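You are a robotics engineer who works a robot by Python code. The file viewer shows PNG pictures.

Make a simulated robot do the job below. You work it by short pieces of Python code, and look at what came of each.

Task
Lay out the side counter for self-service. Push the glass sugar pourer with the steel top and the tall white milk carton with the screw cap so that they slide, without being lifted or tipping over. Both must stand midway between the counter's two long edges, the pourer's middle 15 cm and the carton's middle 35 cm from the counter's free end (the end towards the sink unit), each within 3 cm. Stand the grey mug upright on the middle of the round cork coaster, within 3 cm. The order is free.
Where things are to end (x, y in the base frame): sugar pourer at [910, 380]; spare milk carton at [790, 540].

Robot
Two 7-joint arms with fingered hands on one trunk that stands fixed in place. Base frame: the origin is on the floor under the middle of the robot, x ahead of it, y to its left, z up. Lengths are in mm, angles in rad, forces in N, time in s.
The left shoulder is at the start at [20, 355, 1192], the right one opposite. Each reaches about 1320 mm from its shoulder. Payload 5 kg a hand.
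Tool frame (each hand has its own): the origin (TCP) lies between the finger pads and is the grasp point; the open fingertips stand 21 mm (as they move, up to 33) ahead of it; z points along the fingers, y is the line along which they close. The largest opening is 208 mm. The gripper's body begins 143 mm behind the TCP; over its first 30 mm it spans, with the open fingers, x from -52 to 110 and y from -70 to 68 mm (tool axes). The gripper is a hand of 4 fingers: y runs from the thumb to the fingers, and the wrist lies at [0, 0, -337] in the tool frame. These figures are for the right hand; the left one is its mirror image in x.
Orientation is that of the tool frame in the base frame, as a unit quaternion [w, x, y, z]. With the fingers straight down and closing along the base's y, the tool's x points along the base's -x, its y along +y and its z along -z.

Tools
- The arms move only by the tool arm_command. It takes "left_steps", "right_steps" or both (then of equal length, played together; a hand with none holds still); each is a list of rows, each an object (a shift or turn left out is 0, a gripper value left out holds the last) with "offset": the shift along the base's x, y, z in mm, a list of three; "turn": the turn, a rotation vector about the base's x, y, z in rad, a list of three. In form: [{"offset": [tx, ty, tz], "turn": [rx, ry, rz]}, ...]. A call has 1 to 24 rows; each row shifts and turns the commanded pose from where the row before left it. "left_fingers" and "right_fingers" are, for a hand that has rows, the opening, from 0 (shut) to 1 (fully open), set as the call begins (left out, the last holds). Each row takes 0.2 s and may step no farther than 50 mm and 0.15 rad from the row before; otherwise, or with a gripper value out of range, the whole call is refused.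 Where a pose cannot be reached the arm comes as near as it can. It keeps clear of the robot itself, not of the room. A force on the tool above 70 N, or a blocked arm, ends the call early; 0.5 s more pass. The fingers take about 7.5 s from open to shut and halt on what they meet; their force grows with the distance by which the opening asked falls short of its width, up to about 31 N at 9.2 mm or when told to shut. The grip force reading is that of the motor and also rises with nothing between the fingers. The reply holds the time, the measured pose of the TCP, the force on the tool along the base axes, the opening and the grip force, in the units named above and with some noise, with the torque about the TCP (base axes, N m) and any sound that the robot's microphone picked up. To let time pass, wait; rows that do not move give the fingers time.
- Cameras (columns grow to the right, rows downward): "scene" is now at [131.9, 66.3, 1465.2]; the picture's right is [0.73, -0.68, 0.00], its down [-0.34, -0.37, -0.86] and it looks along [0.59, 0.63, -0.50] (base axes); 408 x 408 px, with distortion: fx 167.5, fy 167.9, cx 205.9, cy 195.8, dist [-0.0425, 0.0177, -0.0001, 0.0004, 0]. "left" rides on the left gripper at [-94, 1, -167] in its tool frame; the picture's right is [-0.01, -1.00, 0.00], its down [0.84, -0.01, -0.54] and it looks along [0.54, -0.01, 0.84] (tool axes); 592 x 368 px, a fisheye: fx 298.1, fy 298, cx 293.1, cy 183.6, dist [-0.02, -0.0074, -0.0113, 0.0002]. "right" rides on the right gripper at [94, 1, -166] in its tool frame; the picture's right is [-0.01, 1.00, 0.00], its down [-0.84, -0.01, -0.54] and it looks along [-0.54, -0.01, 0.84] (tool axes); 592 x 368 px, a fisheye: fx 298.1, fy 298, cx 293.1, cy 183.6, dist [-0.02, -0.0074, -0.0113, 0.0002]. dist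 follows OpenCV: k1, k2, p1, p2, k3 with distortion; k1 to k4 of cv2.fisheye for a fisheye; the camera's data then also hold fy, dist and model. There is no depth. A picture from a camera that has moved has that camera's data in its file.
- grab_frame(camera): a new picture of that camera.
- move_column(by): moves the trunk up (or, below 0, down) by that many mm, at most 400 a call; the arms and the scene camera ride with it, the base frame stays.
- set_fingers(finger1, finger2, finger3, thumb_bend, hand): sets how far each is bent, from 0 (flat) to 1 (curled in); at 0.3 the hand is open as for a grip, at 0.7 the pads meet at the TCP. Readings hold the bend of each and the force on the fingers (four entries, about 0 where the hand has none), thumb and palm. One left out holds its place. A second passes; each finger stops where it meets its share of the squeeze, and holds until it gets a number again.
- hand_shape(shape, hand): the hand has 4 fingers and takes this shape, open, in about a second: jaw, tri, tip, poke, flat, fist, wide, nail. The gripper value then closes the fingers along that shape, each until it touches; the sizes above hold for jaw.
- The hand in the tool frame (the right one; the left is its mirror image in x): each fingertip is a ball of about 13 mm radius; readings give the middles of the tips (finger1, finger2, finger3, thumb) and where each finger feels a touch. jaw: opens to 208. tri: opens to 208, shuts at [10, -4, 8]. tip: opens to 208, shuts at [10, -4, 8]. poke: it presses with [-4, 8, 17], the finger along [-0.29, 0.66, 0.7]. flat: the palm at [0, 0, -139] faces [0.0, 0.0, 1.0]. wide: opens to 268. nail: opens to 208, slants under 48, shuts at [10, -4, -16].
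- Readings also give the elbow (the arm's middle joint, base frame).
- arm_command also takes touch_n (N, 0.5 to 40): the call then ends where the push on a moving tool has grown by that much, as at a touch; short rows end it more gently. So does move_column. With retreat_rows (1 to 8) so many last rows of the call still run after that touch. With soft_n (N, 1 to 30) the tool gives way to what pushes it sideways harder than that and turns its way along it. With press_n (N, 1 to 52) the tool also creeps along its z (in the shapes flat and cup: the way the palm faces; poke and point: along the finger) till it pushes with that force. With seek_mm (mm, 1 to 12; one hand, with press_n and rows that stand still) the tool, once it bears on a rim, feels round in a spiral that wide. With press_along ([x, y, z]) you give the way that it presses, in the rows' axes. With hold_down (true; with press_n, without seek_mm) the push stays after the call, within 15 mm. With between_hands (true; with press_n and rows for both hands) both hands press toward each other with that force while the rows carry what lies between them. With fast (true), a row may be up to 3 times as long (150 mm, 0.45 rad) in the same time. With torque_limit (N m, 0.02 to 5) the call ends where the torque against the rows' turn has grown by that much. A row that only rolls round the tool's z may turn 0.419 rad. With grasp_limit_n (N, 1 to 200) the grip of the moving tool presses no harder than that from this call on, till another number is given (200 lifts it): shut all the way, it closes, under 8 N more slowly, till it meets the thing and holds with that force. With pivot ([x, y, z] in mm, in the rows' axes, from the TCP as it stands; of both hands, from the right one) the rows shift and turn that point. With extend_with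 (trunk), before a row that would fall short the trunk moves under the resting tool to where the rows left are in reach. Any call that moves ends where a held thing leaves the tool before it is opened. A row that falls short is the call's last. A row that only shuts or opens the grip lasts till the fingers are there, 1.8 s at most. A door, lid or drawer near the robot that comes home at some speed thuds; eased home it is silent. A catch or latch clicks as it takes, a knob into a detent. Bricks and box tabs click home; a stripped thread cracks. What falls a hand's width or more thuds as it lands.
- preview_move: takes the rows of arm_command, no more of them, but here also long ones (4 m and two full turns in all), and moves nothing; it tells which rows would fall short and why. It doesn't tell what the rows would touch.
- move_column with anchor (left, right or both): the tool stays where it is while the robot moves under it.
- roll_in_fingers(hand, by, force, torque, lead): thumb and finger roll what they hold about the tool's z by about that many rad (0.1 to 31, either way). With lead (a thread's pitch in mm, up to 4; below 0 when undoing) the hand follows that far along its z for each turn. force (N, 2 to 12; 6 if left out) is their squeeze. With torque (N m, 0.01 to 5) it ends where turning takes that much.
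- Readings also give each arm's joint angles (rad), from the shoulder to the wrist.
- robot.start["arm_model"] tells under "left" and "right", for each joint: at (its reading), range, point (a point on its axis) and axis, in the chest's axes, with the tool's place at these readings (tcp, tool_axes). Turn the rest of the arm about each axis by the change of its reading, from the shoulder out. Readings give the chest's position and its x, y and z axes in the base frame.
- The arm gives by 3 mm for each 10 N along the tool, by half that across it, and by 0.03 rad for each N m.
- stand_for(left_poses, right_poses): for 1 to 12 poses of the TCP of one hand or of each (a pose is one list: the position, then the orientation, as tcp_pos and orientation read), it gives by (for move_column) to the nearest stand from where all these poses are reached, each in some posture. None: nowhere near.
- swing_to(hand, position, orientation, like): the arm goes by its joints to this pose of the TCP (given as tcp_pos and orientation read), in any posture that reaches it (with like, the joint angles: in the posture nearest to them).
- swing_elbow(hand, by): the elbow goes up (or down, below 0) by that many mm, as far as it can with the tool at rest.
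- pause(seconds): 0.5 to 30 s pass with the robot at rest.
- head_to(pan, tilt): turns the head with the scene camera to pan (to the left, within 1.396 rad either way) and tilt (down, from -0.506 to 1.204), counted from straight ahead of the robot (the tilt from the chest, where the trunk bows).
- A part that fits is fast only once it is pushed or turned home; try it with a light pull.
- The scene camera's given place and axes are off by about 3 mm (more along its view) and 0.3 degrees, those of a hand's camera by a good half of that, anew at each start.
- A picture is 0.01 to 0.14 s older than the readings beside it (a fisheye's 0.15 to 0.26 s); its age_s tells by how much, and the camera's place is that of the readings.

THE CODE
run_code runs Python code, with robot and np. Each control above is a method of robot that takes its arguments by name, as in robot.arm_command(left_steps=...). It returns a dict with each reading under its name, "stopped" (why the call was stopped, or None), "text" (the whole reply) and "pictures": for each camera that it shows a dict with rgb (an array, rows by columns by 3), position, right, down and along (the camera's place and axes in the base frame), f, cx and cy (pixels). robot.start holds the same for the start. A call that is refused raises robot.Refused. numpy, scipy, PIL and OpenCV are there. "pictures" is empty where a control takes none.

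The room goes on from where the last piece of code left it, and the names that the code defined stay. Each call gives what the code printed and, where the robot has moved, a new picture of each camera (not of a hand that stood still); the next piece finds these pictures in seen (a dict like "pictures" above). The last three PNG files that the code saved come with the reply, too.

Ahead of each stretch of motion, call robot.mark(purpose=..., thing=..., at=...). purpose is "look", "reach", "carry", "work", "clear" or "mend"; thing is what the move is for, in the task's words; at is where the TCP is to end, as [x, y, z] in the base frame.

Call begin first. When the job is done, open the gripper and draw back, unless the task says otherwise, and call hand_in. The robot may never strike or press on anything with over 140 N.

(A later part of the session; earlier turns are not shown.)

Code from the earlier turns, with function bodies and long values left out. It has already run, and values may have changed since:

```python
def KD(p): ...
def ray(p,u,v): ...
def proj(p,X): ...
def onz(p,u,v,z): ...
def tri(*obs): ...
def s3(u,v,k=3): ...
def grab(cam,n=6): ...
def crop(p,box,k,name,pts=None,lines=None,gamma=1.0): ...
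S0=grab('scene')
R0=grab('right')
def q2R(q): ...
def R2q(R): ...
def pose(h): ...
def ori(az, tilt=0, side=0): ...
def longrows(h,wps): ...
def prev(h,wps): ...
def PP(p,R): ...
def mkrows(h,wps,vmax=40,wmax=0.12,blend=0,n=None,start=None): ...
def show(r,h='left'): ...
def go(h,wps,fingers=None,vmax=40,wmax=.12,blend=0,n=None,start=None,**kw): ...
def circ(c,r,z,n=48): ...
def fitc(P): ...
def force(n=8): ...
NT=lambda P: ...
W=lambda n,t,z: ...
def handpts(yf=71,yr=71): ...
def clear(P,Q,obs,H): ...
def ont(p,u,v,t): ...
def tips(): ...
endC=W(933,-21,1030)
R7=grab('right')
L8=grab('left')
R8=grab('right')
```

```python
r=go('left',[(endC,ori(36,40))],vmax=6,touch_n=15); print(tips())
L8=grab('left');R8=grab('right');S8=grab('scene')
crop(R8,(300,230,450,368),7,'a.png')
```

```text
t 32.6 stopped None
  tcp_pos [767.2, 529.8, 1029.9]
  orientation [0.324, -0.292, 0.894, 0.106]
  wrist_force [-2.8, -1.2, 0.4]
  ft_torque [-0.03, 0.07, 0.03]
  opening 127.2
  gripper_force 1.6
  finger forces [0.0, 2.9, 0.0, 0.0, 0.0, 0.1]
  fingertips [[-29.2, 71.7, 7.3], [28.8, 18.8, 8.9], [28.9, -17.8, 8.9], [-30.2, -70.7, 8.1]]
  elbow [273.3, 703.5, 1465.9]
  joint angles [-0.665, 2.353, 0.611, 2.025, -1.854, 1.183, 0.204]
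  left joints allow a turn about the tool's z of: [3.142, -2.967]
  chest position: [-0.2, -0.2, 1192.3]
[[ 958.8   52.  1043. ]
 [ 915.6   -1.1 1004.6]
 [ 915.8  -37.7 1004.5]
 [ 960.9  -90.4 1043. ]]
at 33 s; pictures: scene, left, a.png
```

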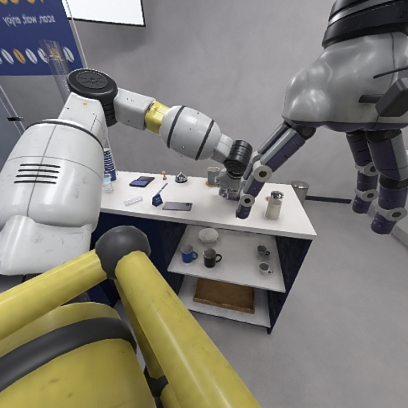

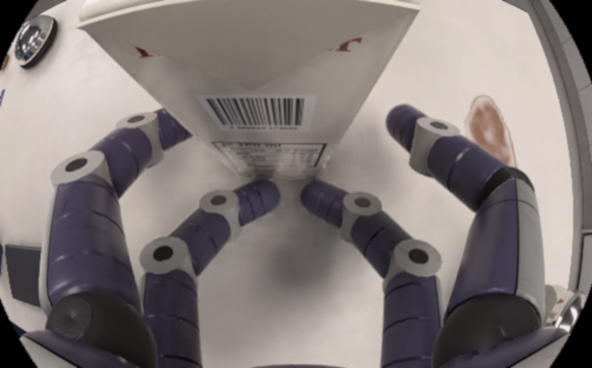

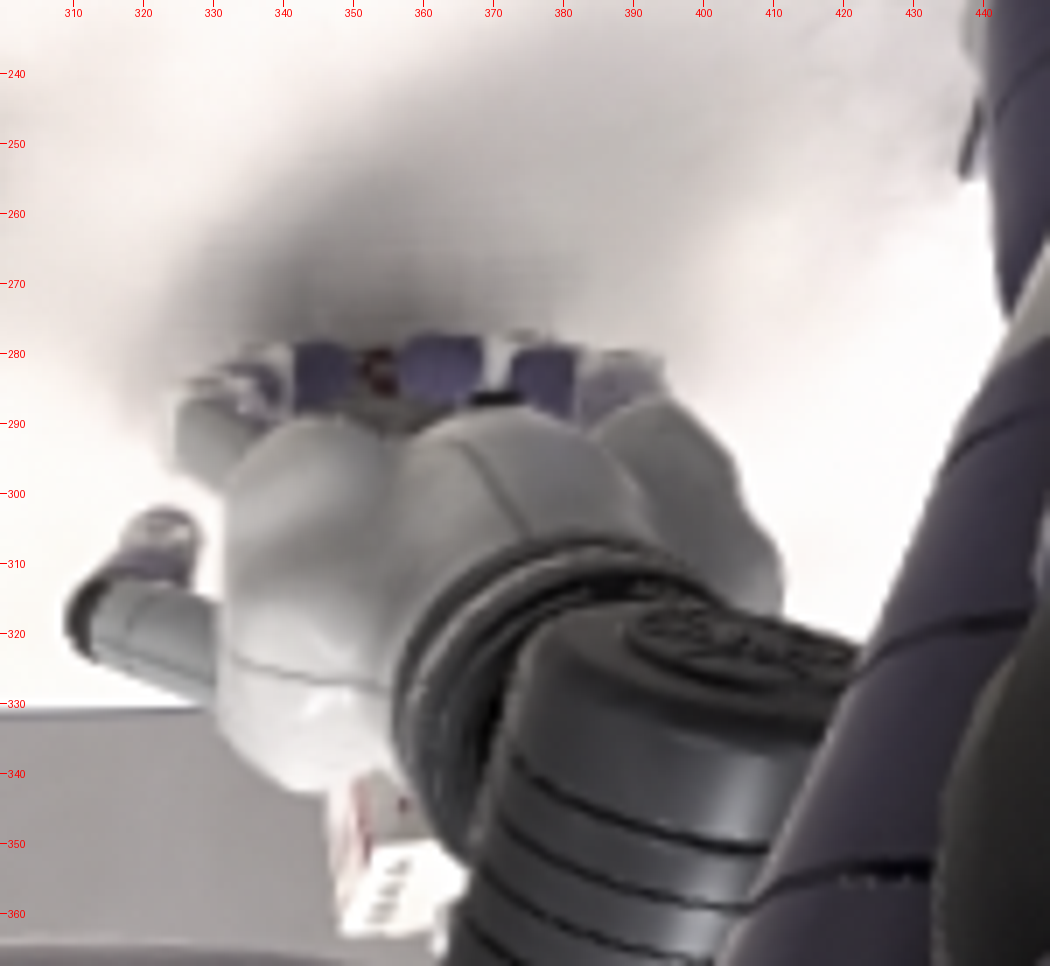

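```python
for z in (1182,1185,1188):
    a,b=NT(onz(L8,79,26,z)),NT(onz(L8,419,10,z)); print(z,a,b,(a+b)/2,np.linalg.norm(a-b))
a,b=NT(onz(R8,353.3,351,1185)),NT(onz(R8,348.3,363,1185)); print(a,b)
a,b=NT(onz(R0,374.5,315.3,1185)),NT(onz(R0,367.5,334.3,1185)); print(a,b)
print(W(961,-13,0))
obs={'carton':((961,-13),(32,31),1188),'pourer':((823,-203),(32,32),1127),'mug':((1120,126),(30,30),1085),'counter':((963,300),(232,670),981)}
for tl in (15,20,25,30):
    az=36+np.degrees(np.arctan2(-20,138))
    zt=1004.5+29*np.sin(np.radians(tl))+8.5*np.cos(np.radians(tl))
    wps=[(W(850,-20,1036),ori(36,38)),(W(745,-50,1040),ori(33,tl+3)),(W(715,-120,1038),ori(30,tl)),(W(725,-189,1034),ori(az,tl)),(W(780,-197,zt+1),ori(az,tl))]
    rows,P,Q=mkrows('left',wps,vmax=28,wmax=.08,blend=25)
    print(tl,az,zt,len(rows),clear(P[2:],Q[2:],obs,handpts(71,19)))
    print(robot.preview_move(left_steps=rows)['text'].split('\n')[0])
    prev('left',wps+[(W(940,-220,zt),ori(az,tl))])
```

```text
1182 [932.2  22.4] [931.6 -39.6] [931.9  -8.6] 62.06087573777314
1185 [929.3  18.9] [928.7 -37.9] [929.   -9.5] 56.80147948880932
1188 [926.4  15.4] [925.9 -36.2] [926.1 -10.4] 51.5420832398455
[934.8 -35.4] [1004.3  -35.9]
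[787.7 -21.1] [859.1 -19.9]
[786.6 552.2   0. ]
15 27.753679185531468 1020.2161218314302 17 {'carton': (20.3, 0), 'pourer': (13.0, 15), 'mug': (156.5, 0), 'counter': (12.0, 15)}
every row is in reach
every row is in reach
left fingertips at the last pose, as now bent (base frame): [[886.0, 449.0, 1021.0], [860.0, 377.0, 1005.0], [877.0, 344.0, 1005.0], [952.0, 323.0, 1021.0]]
20 27.753679185531468 1022.4059714331246 16 {'carton': (20.4, 0), 'pourer': (17.4, 5), 'mug': (157.5, 0), 'counter': (12.0, 14)}
every row is in reach
every row is in reach
left fingertips at the last pose, as now bent (base frame): [[886.0, 449.0, 1025.0], [862.0, 378.0, 1005.0], [879.0, 345.0, 1005.0], [952.0, 323.0, 1026.0]]
25 27.753679185531468 1024.4595457802918 16 {'carton': (20.4, 0), 'pourer': (18.0, 14), 'mug': (157.5, 0), 'counter': (12.0, 14)}
every row is in reach
every row is in reach
left fingertips at the last pose, as now bent (base frame): [[885.0, 449.0, 1030.0], [863.0, 378.0, 1005.0], [880.0, 346.0, 1005.0], [952.0, 323.0, 1031.0]]
30 27.753679185531468 1026.3612159321676 16 {'carton': (20.4, 0), 'pourer': (16.2, 14), 'mug': (157.5, 0), 'counter': (11.9, 14)}
every row is in reach
every row is in reach
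left fingertips at the last pose, as now bent (base frame): [[885.0, 448.0, 1035.0], [865.0, 379.0, 1005.0], [882.0, 346.0, 1005.0], [951.0, 323.0, 1035.0]]
at 33 s; pictures: scene
```

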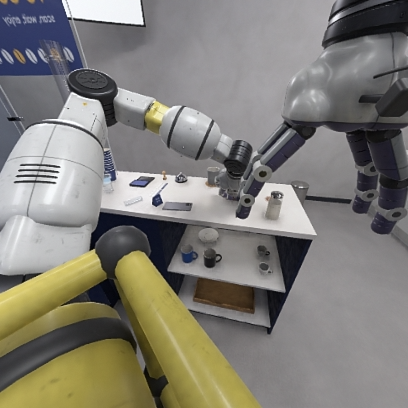

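```python
tl=25;az=28;zt=1024.5
b=W(860,-19,1035)
robot.mark(purpose='clear',thing='milk carton',at=[float(x) for x in b])
r=go('left',[(b,ori(36,39))],vmax=24)
if r['stopped'] is None:
    end=W(772,-196,zt+2)
    wps=[(W(740,-42,1040),ori(33,tl+3)),(W(708,-120,1038),ori(30,tl)),(W(718,-188,1034),ori(az,tl)),(end,ori(az,tl))]
    rows,P,Q=mkrows('left',wps,vmax=26,wmax=.08,blend=25)
    cl=clear(P,Q,obs,handpts(71,19)); pv=robot.preview_move(left_steps=rows)['text']; print(cl,pv)
    if pv.startswith('every') and cl['pourer'][0]>15:
        robot.mark(purpose='reach',thing='sugar pourer',at=[float(x) for x in end])
        r=go('left',wps,vmax=26,wmax=.08,blend=25); print(tips())
L9=grab('left');R9=grab('right');S9=grab('scene')
c=W(823,-203,0)
crop(L9,(0,0,592,368),3,'a.png',lines=[circ(c,32,982),circ(c,27,1105)])
```

```text
t 34.1 stopped None
  tcp_pos [708.7, 487.3, 1036.5]
  orientation [0.322, -0.288, 0.896, 0.102]
  wrist_force [0.0, -0.6, -0.3]
  ft_torque [0.02, 0.0, 0.0]
  opening 127.2
  gripper_force 0.1
  finger forces [0.1, 0.0, 0.0, 0.0, 0.1, 0.0]
  fingertips [[-29.2, 71.7, 7.3], [28.5, 17.8, 9.1], [28.9, -18.0, 7.8], [-30.2, -70.7, 8.1]]
  elbow [264.1, 698.5, 1483.0]
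  joint angles [-0.613, 2.358, 0.634, 2.169, -1.838, 1.246, 0.309]
  left joints allow a turn about the tool's z of: [3.316, -2.793]
  chest position: [-0.4, -0.2, 1190.6]
{'carton': (39.9, 0), 'pourer': (22.3, 14), 'mug': (194.3, 0), 'counter': (13.0, 15)} every row is in reach
left fingertips at the last pose, as now bent (base frame): [[734.0, 371.0, 1031.0], [712.0, 299.0, 1006.0], [729.0, 267.0, 1006.0], [801.0, 246.0, 1031.0]]
t 37.5 stopped None
  tcp_pos [741.9, 294.1, 1026.4]
  orientation [0.206, -0.238, 0.948, 0.053]
  wrist_force [0.0, -0.7, -1.2]
  ft_torque [-0.02, 0.03, -0.03]
  opening 127.2
  gripper_force 0.2
  finger forces [0.0, 0.0, 0.0, 0.0, 0.0, 0.0]
  fingertips [[-29.2, 71.7, 7.3], [28.5, 17.8, 9.1], [28.9, -18.0, 7.8], [-30.2, -70.7, 8.1]]
  elbow [375.1, 611.3, 1457.2]
  joint angles [-0.878, 2.557, 0.984, 1.909, -1.517, 1.293, 0.129]
  left joints allow a turn about the tool's z of: [3.142, -2.793]
  chest position: [0.3, -0.1, 1192.1]
[[ 812.5 -128.9 1032.1]
 [ 754.  -175.4 1006.3]
 [ 748.4 -210.8 1007.3]
 [ 794.8 -270.2 1031.4]]
at 37 s; pictures: scene, left, a.png
```

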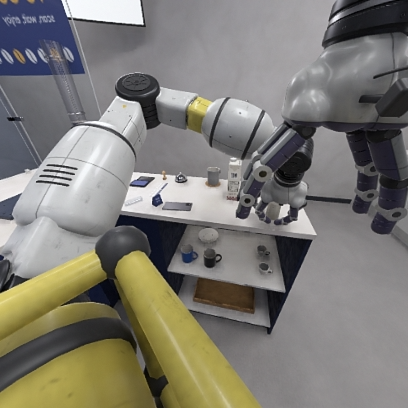

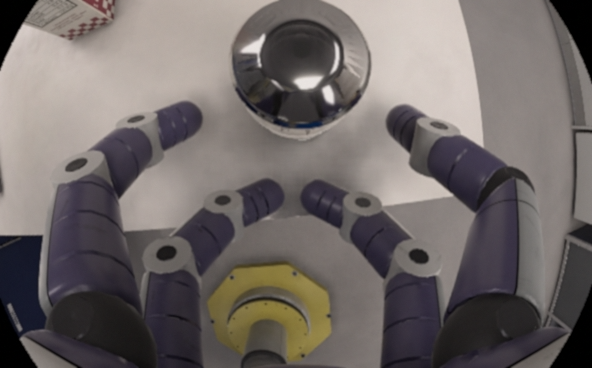

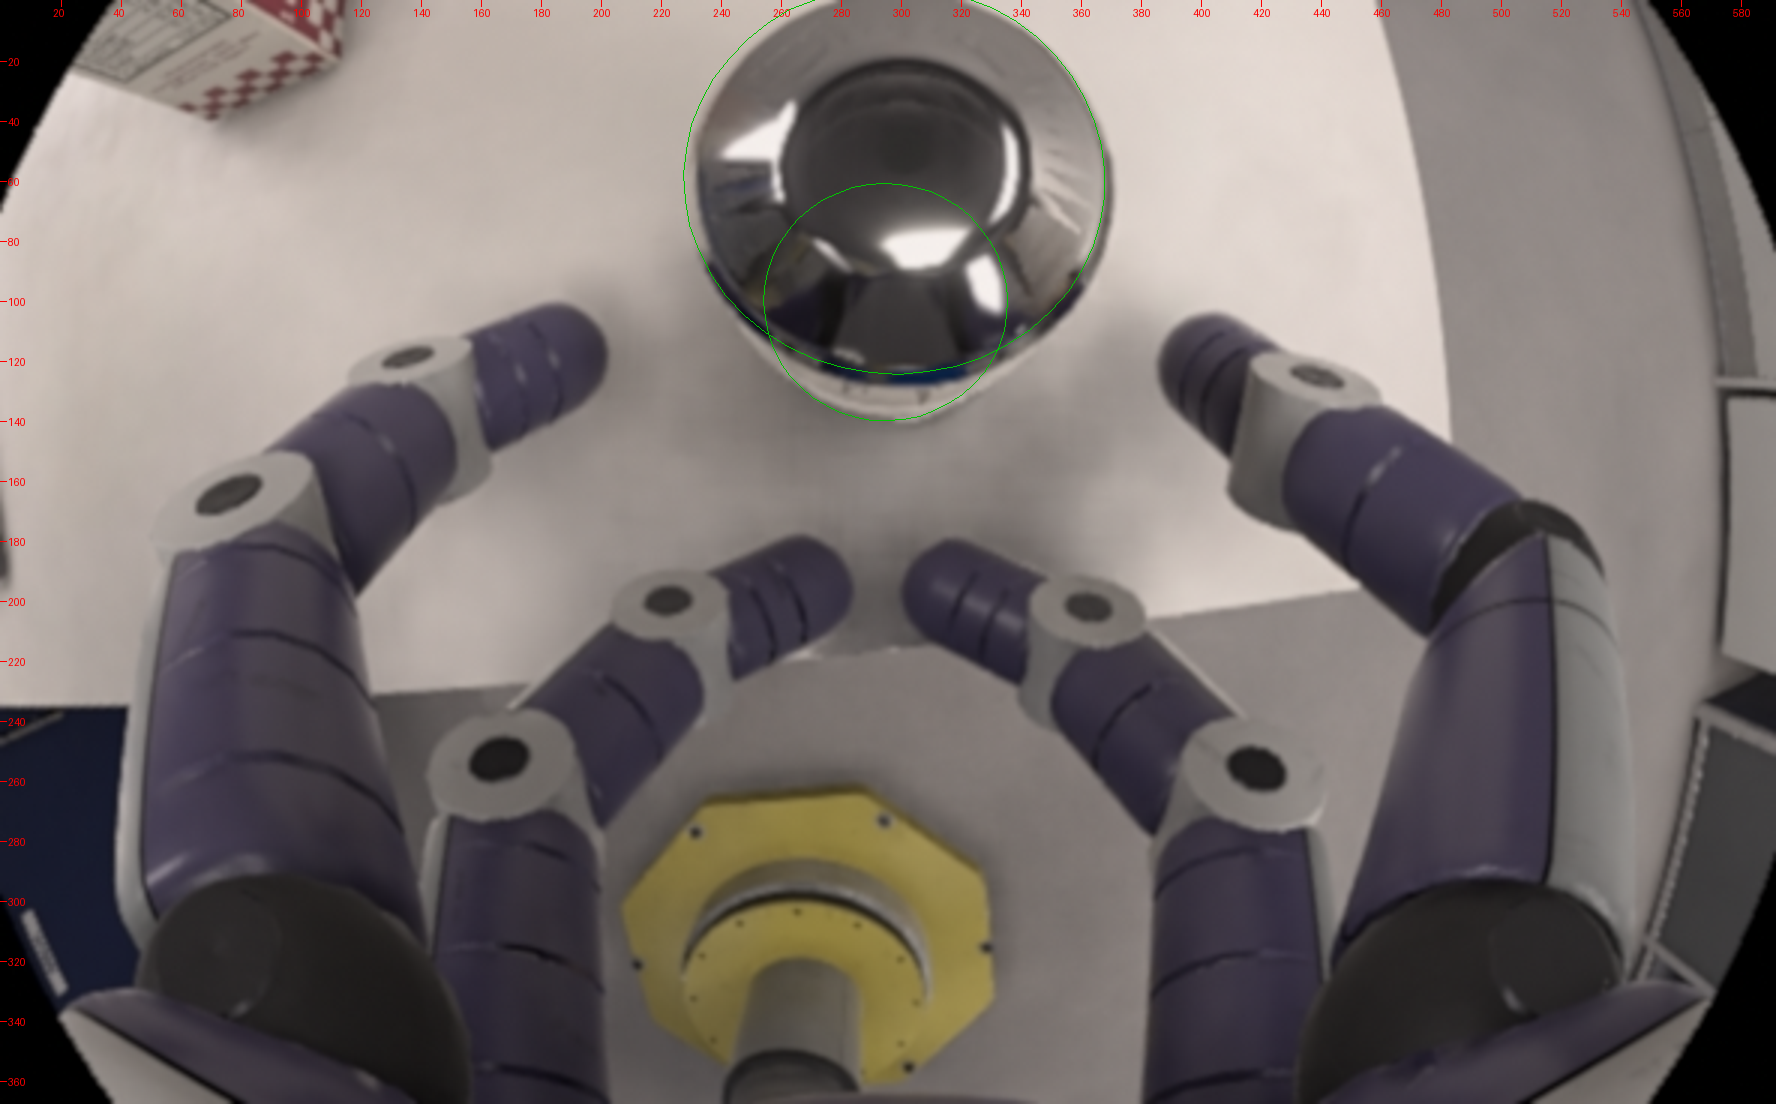

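```python
for nm,uv in [('carton nl',s3(210,121)),('carton nr',s3(341,59)),('end',s3(1375,0)),('end',s3(1450,400)),('edge',s3(880,650))]: print(nm,NT(onz(L9,*uv,982)))
endP=W(943,-221,zt)
wps=[(W(800,-201,zt),ori(az,tl)),(endP,ori(az,tl))]
rows,P,Q=mkrows('left',wps,vmax=7); pv=robot.preview_move(left_steps=rows)['text']; print(pv)
if pv.startswith('every'):
    robot.mark(purpose='work',thing='sugar pourer',at=[float(x) for x in endP])
    r=go('left',wps,vmax=7,touch_n=12); print(tips())
L10=grab('left');R10=grab('right');S10=grab('scene')
c=(910,380)
crop(L10,(0,0,592,368),3,'a.png',lines=[circ(c,32,982),circ(c,27,1105)])
```

```text
carton nl [936.4  21.6]
carton nr [936.7 -40.2]
end [ 917.2 -373.6]
end [ 783.3 -372.9]
edge [ 730.7 -190.5]
every row is in reach
left fingertips at the last pose, as now bent (base frame): [[885.0, 450.0, 1029.0], [864.0, 379.0, 1004.0], [881.0, 347.0, 1005.0], [953.0, 325.0, 1030.0]]
t 44.9 stopped None
  tcp_pos [892.1, 374.2, 1023.9]
  orientation [0.209, -0.235, 0.948, 0.055]
  wrist_force [-0.7, -0.1, 0.2]
  ft_torque [0.02, 0.02, 0.03]
  opening 127.2
  gripper_force 0.1
  finger forces [0.0, 0.0, 0.0, 0.0, 0.0, 0.0]
  fingertips [[-29.2, 71.7, 7.3], [29.5, 16.6, 9.1], [29.1, -20.6, 10.0], [-30.2, -70.7, 8.1]]
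  elbow [410.4, 608.5, 1403.6]
  joint angles [-1.031, 2.564, 1.018, 1.524, -1.543, 1.271, -0.204]
  left joints allow a turn about the tool's z of: [2.793, -3.142]
  chest position: [0.4, 0.0, 1192.2]
[[ 981.4 -152.2 1030. ]
 [ 921.9 -199.4 1003.3]
 [ 917.5 -236.3 1002.4]
 [ 963.  -293.4 1028.9]]
at 45 s; pictures: scene, left, a.png
```

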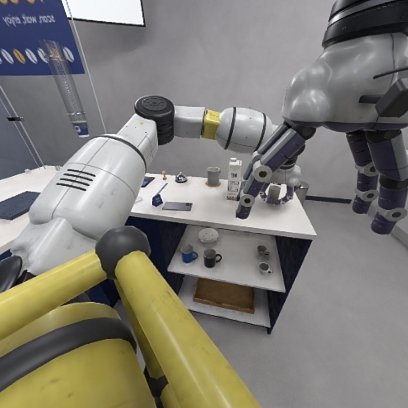

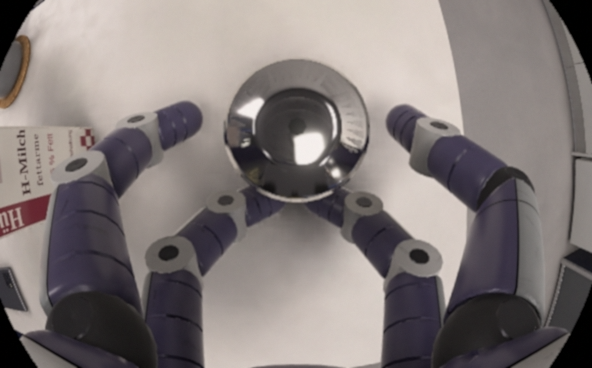

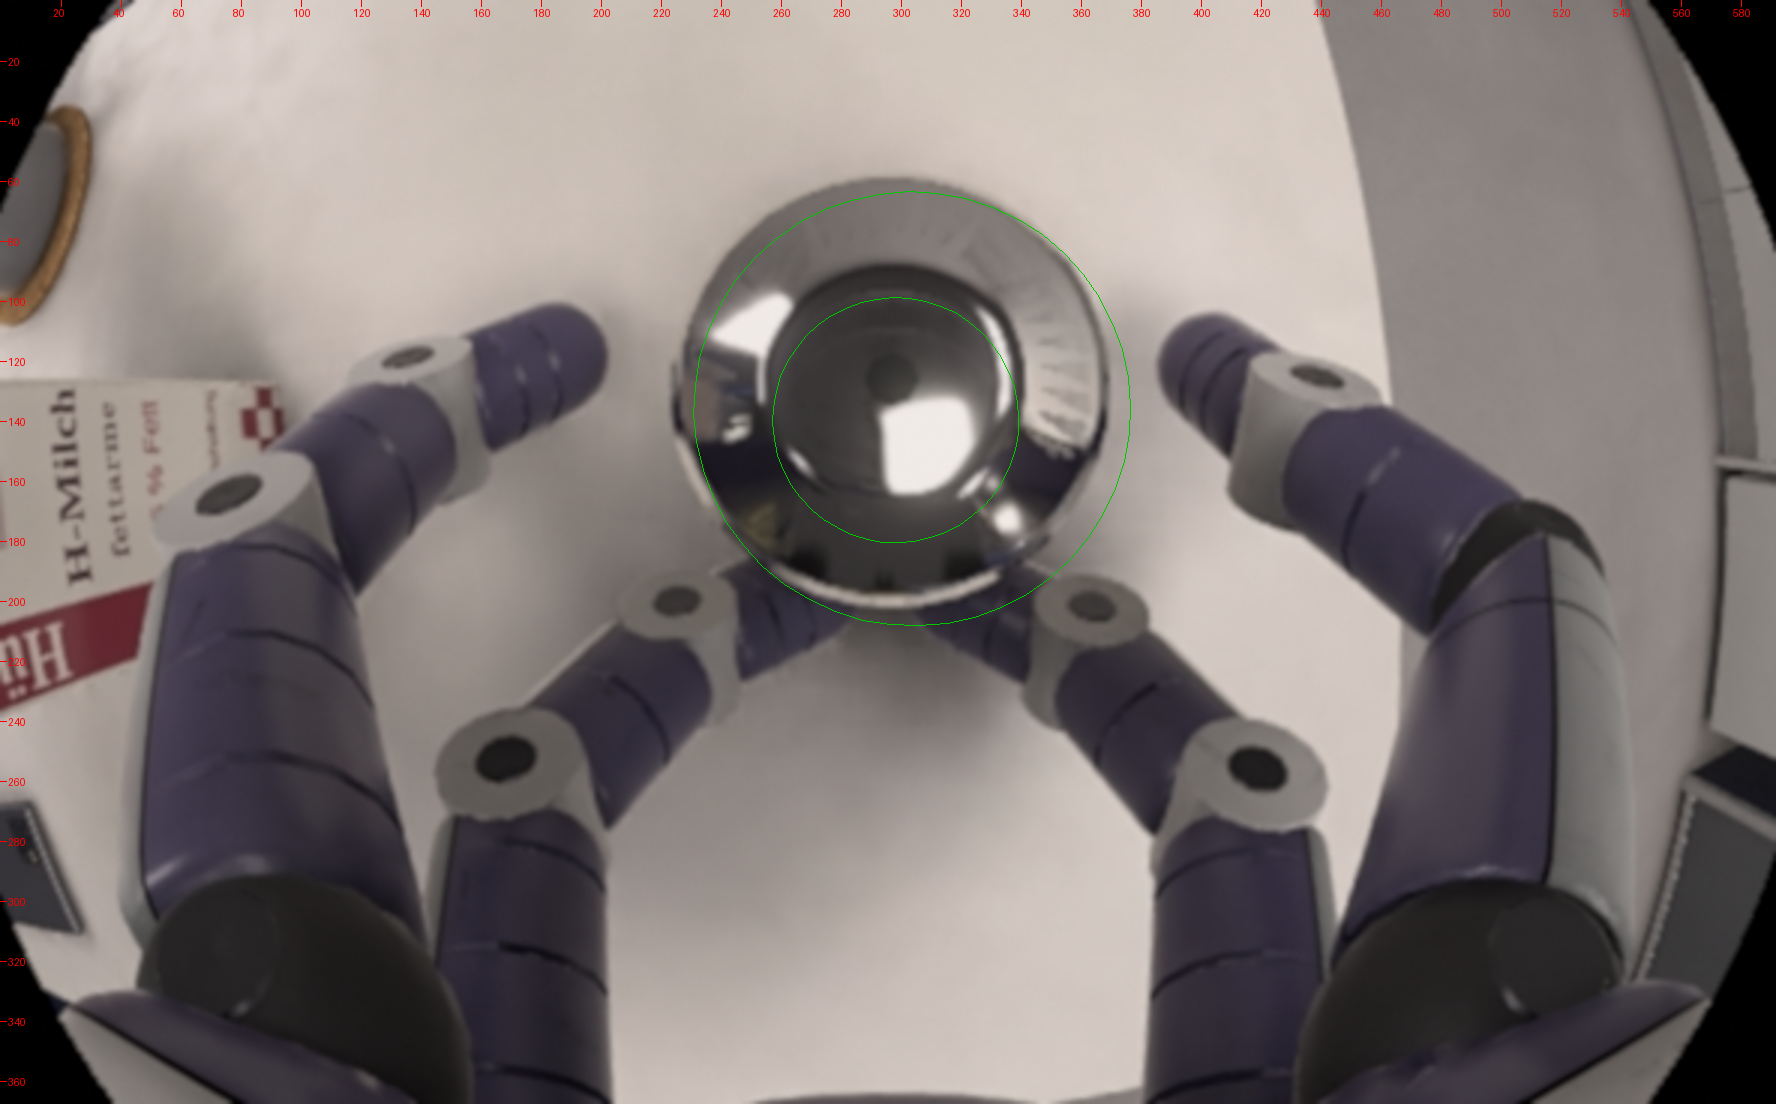

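```python
end=W(790,-190,1120)
wps=[(W(860,-209,1040),ori(az,tl)),(end,ori(az,15))]
rows,P,Q=mkrows('left',wps,vmax=18,blend=30); pv=robot.preview_move(left_steps=rows)['text']; print(pv)
obs['pourer']=((962,-222),(24,24),1127)
print(clear(P,Q,obs,handpts(117,117)))
if pv.startswith('every'):
    robot.mark(purpose='clear',thing='sugar pourer',at=[float(x) for x in end])
    r=go('left',wps,vmax=18,blend=30,fingers=1.0)
L11=grab('left');R11=grab('right');S11=grab('scene')
tg=[circ((910,380),32,982),circ((790,540),30,982)]
crop(S11,(90,130,330,250),7,'a.png')
crop(S0,(90,130,330,250),7,'b.png')
crop(R11,(180,190,450,368),6,'c.png',lines=tg)
```

```text
every row is in reach
left fingertips at the last pose, as now bent (base frame): [[745.0, 385.0, 1120.0], [721.0, 311.0, 1104.0], [739.0, 277.0, 1104.0], [813.0, 260.0, 1121.0]]
{'carton': (14.7, 0), 'pourer': (26.1, 0), 'mug': (193.8, 0), 'counter': (9.7, 0)}
t 48.0 stopped None
  tcp_pos [752.4, 308.7, 1118.8]
  orientation [0.129, -0.241, 0.962, 0.029]
  wrist_force [-0.6, 0.1, 0.0]
  ft_torque [-0.01, -0.05, -0.02]
  opening 206.7
  gripper_force 0.1
  finger forces [0.0, 0.0, 0.0, 0.0, 0.1, 0.0]
  fingertips [[-29.0, 115.2, 7.6], [28.7, 116.6, 8.0], [28.9, -117.2, 8.1], [-30.1, -116.9, 8.3]]
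  elbow [362.1, 625.2, 1456.7]
  joint angles [-0.876, 2.52, 1.119, 1.693, -1.288, 1.463, -0.133]
  left joints allow a turn about the tool's z of: [2.793, -3.142]
  chest position: [0.6, 1.0, 1192.7]
at 48 s; pictures: scene, left, a.png, b.png, c.png
```

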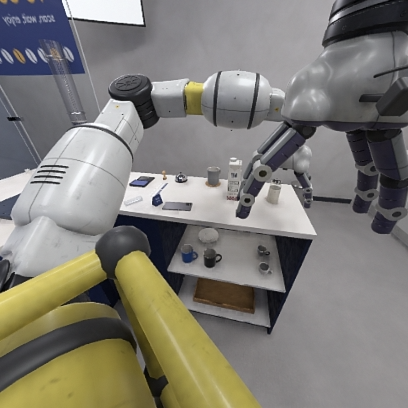

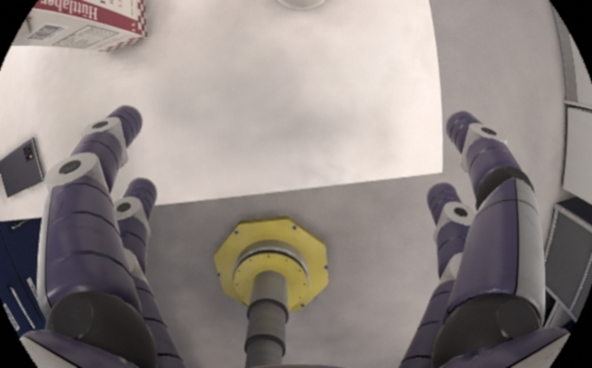

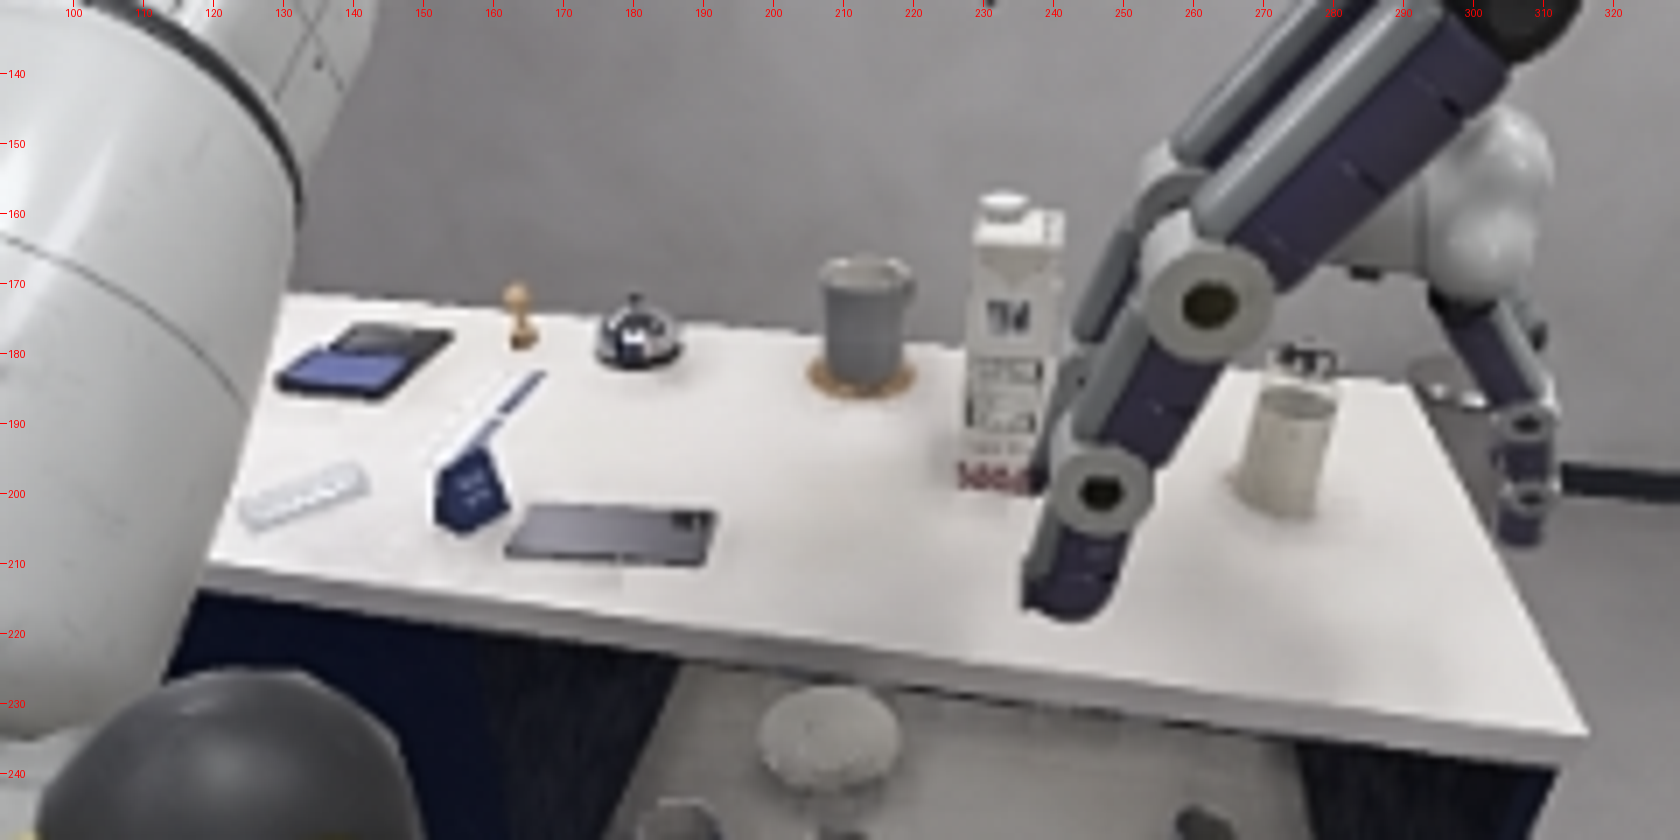

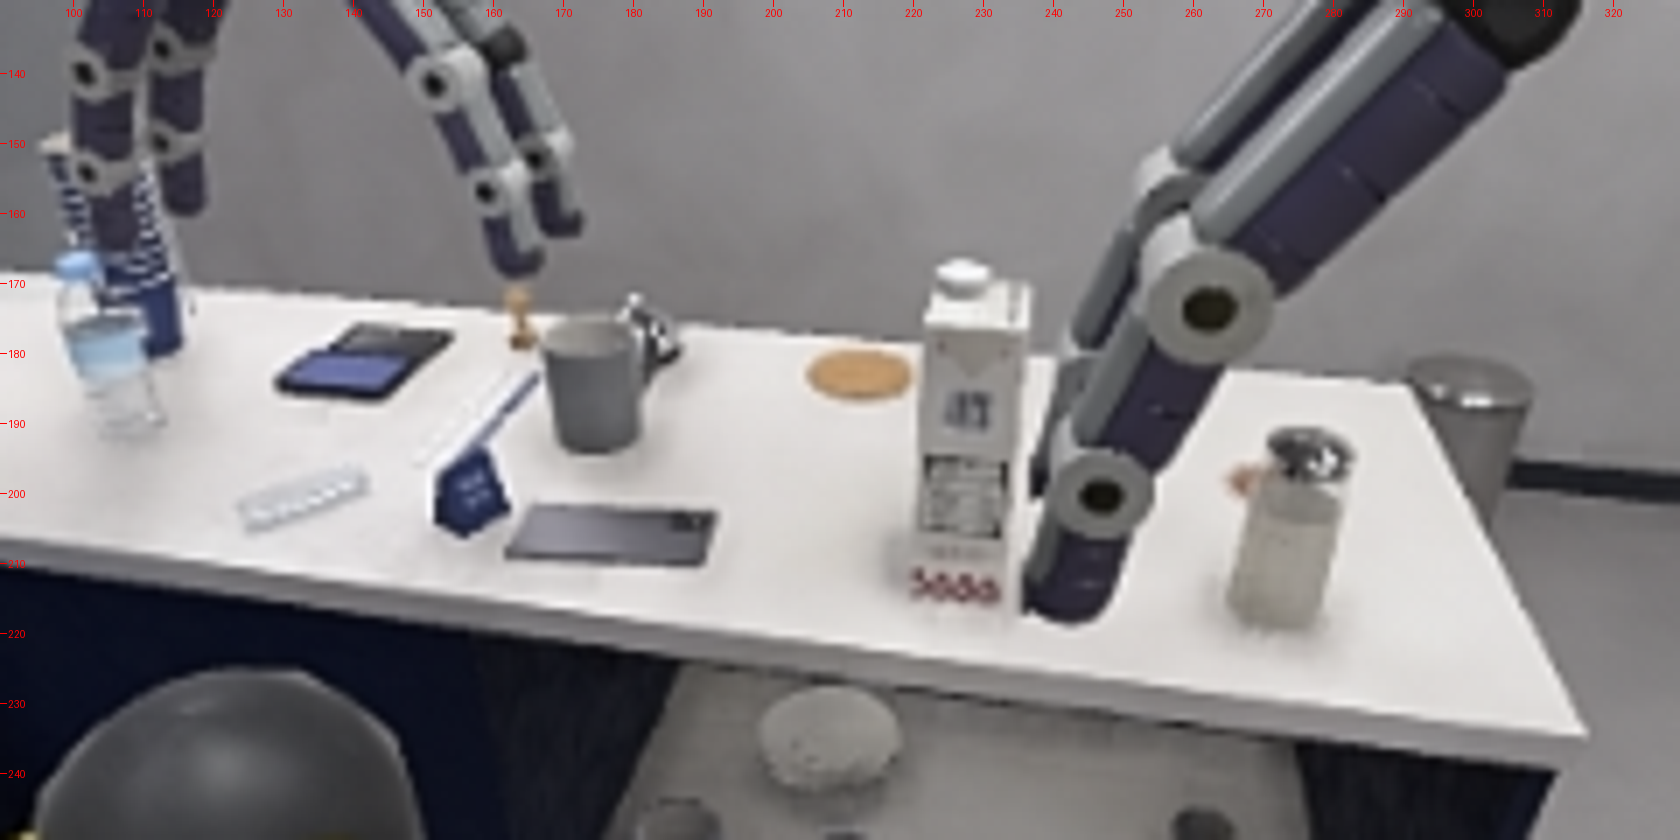

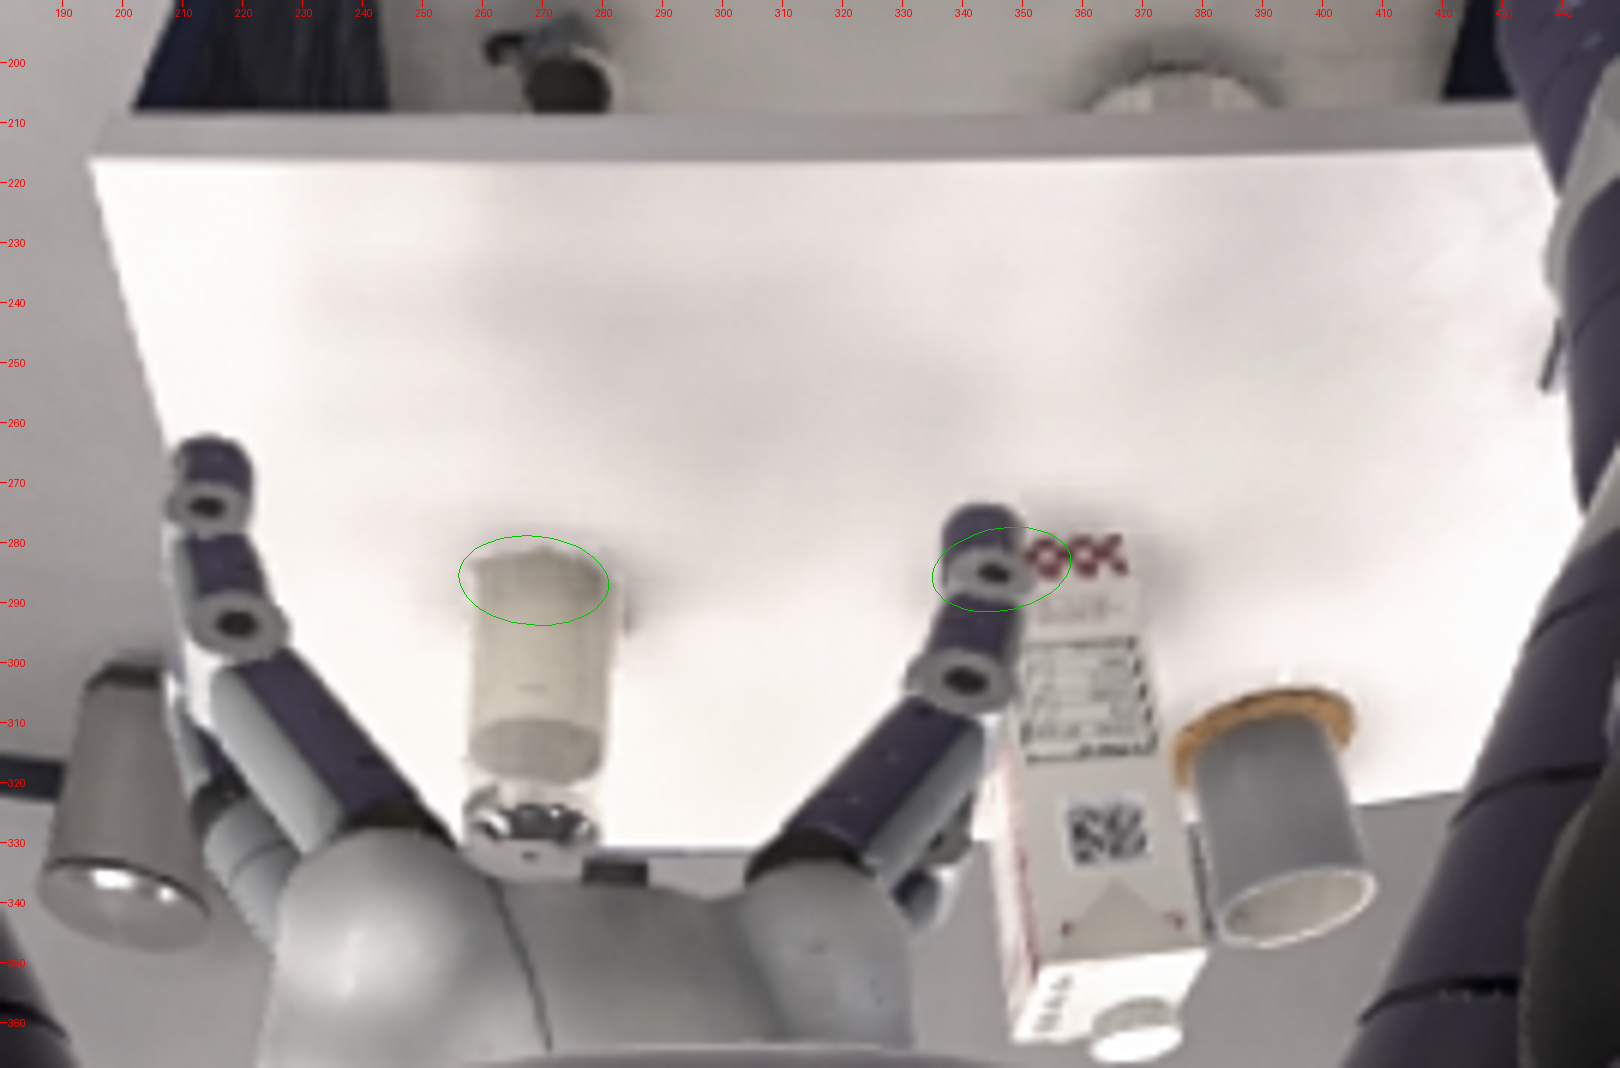

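```python
for nm,p,uv,z in [('R nl',R11,(367,278.7),982),('R0 nl',R0,(384.5,236.3),982),('R top nl',R11,(380.5,347.7),1185),('R top nr',R11,(353.2,350.8),1185),('R0 top nl',R0,(407,311.5),1185),('R0 top nr',R0,(374.5,315.3),1185),('R corner',R11,(194.3,215.7),982),('S nl',S11,(226.2,199),986),('S0 nl',S0,(219.5,215),986),('S corner',S11,(316.5,234.5),986),('L corner',L11,(442.5,171.5),982),('L nl',L11,(109,52),982),('L nr',L11,(147,37),982),('L pourer front',L11,(301,10.5),982),('L10 fr',L10,s3(279,386),982)]:
    print(nm,NT(onz(p,*uv,z)))
def box(c,z,h=(31.5,30)): return np.array([W(c[0]+a*h[0],c[1]+b*h[1],z) for a,b in [(-1,-1),(-1,1),(1,1),(1,-1),(-1,-1)]])
cc=(964,-8)
crop(L11,(0,0,200,100),7,'a.png',lines=[box(cc,982)])
crop(R11,(325,265,400,368),9,'b.png',lines=[box(cc,982),box(cc,1185)])
print(W(*cc,0))
```

```text
R nl [935.8  25.9]
R0 nl [788.   42.1]
R top nl [931.   23.1]
R top nr [933.2 -36.2]
R0 top nl [786.6  39.7]
R0 top nr [787.7 -21.1]
R corner [ 727.7 -369.5]
S nl [940.1  22.1]
S0 nl [789.1  39.6]
S corner [ 732.  -369.9]
L corner [ 728.  -369.9]
L nl [931.  18.]
L nr [932.9 -38.8]
L pourer front [ 927.1 -216.5]
L10 fr [1001.7  -38. ]
[786.1 558.    0. ]
at 48 s; pictures: a.png, b.png
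```

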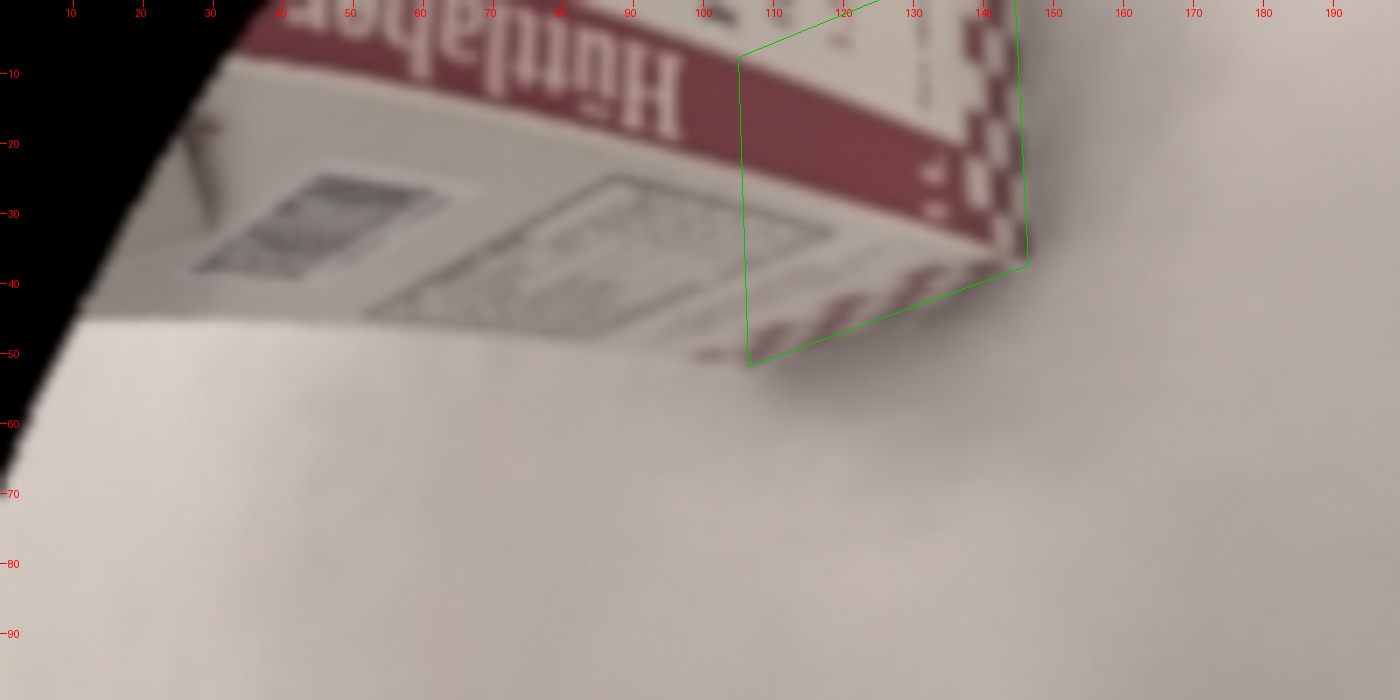

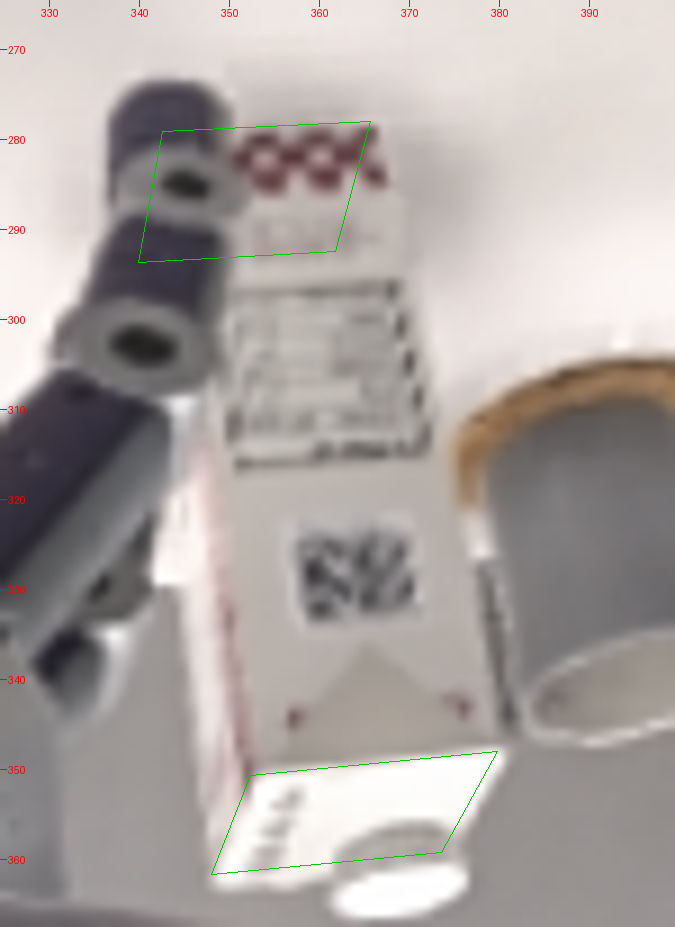

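Request:
hand_in()

```text
Handed in.
```

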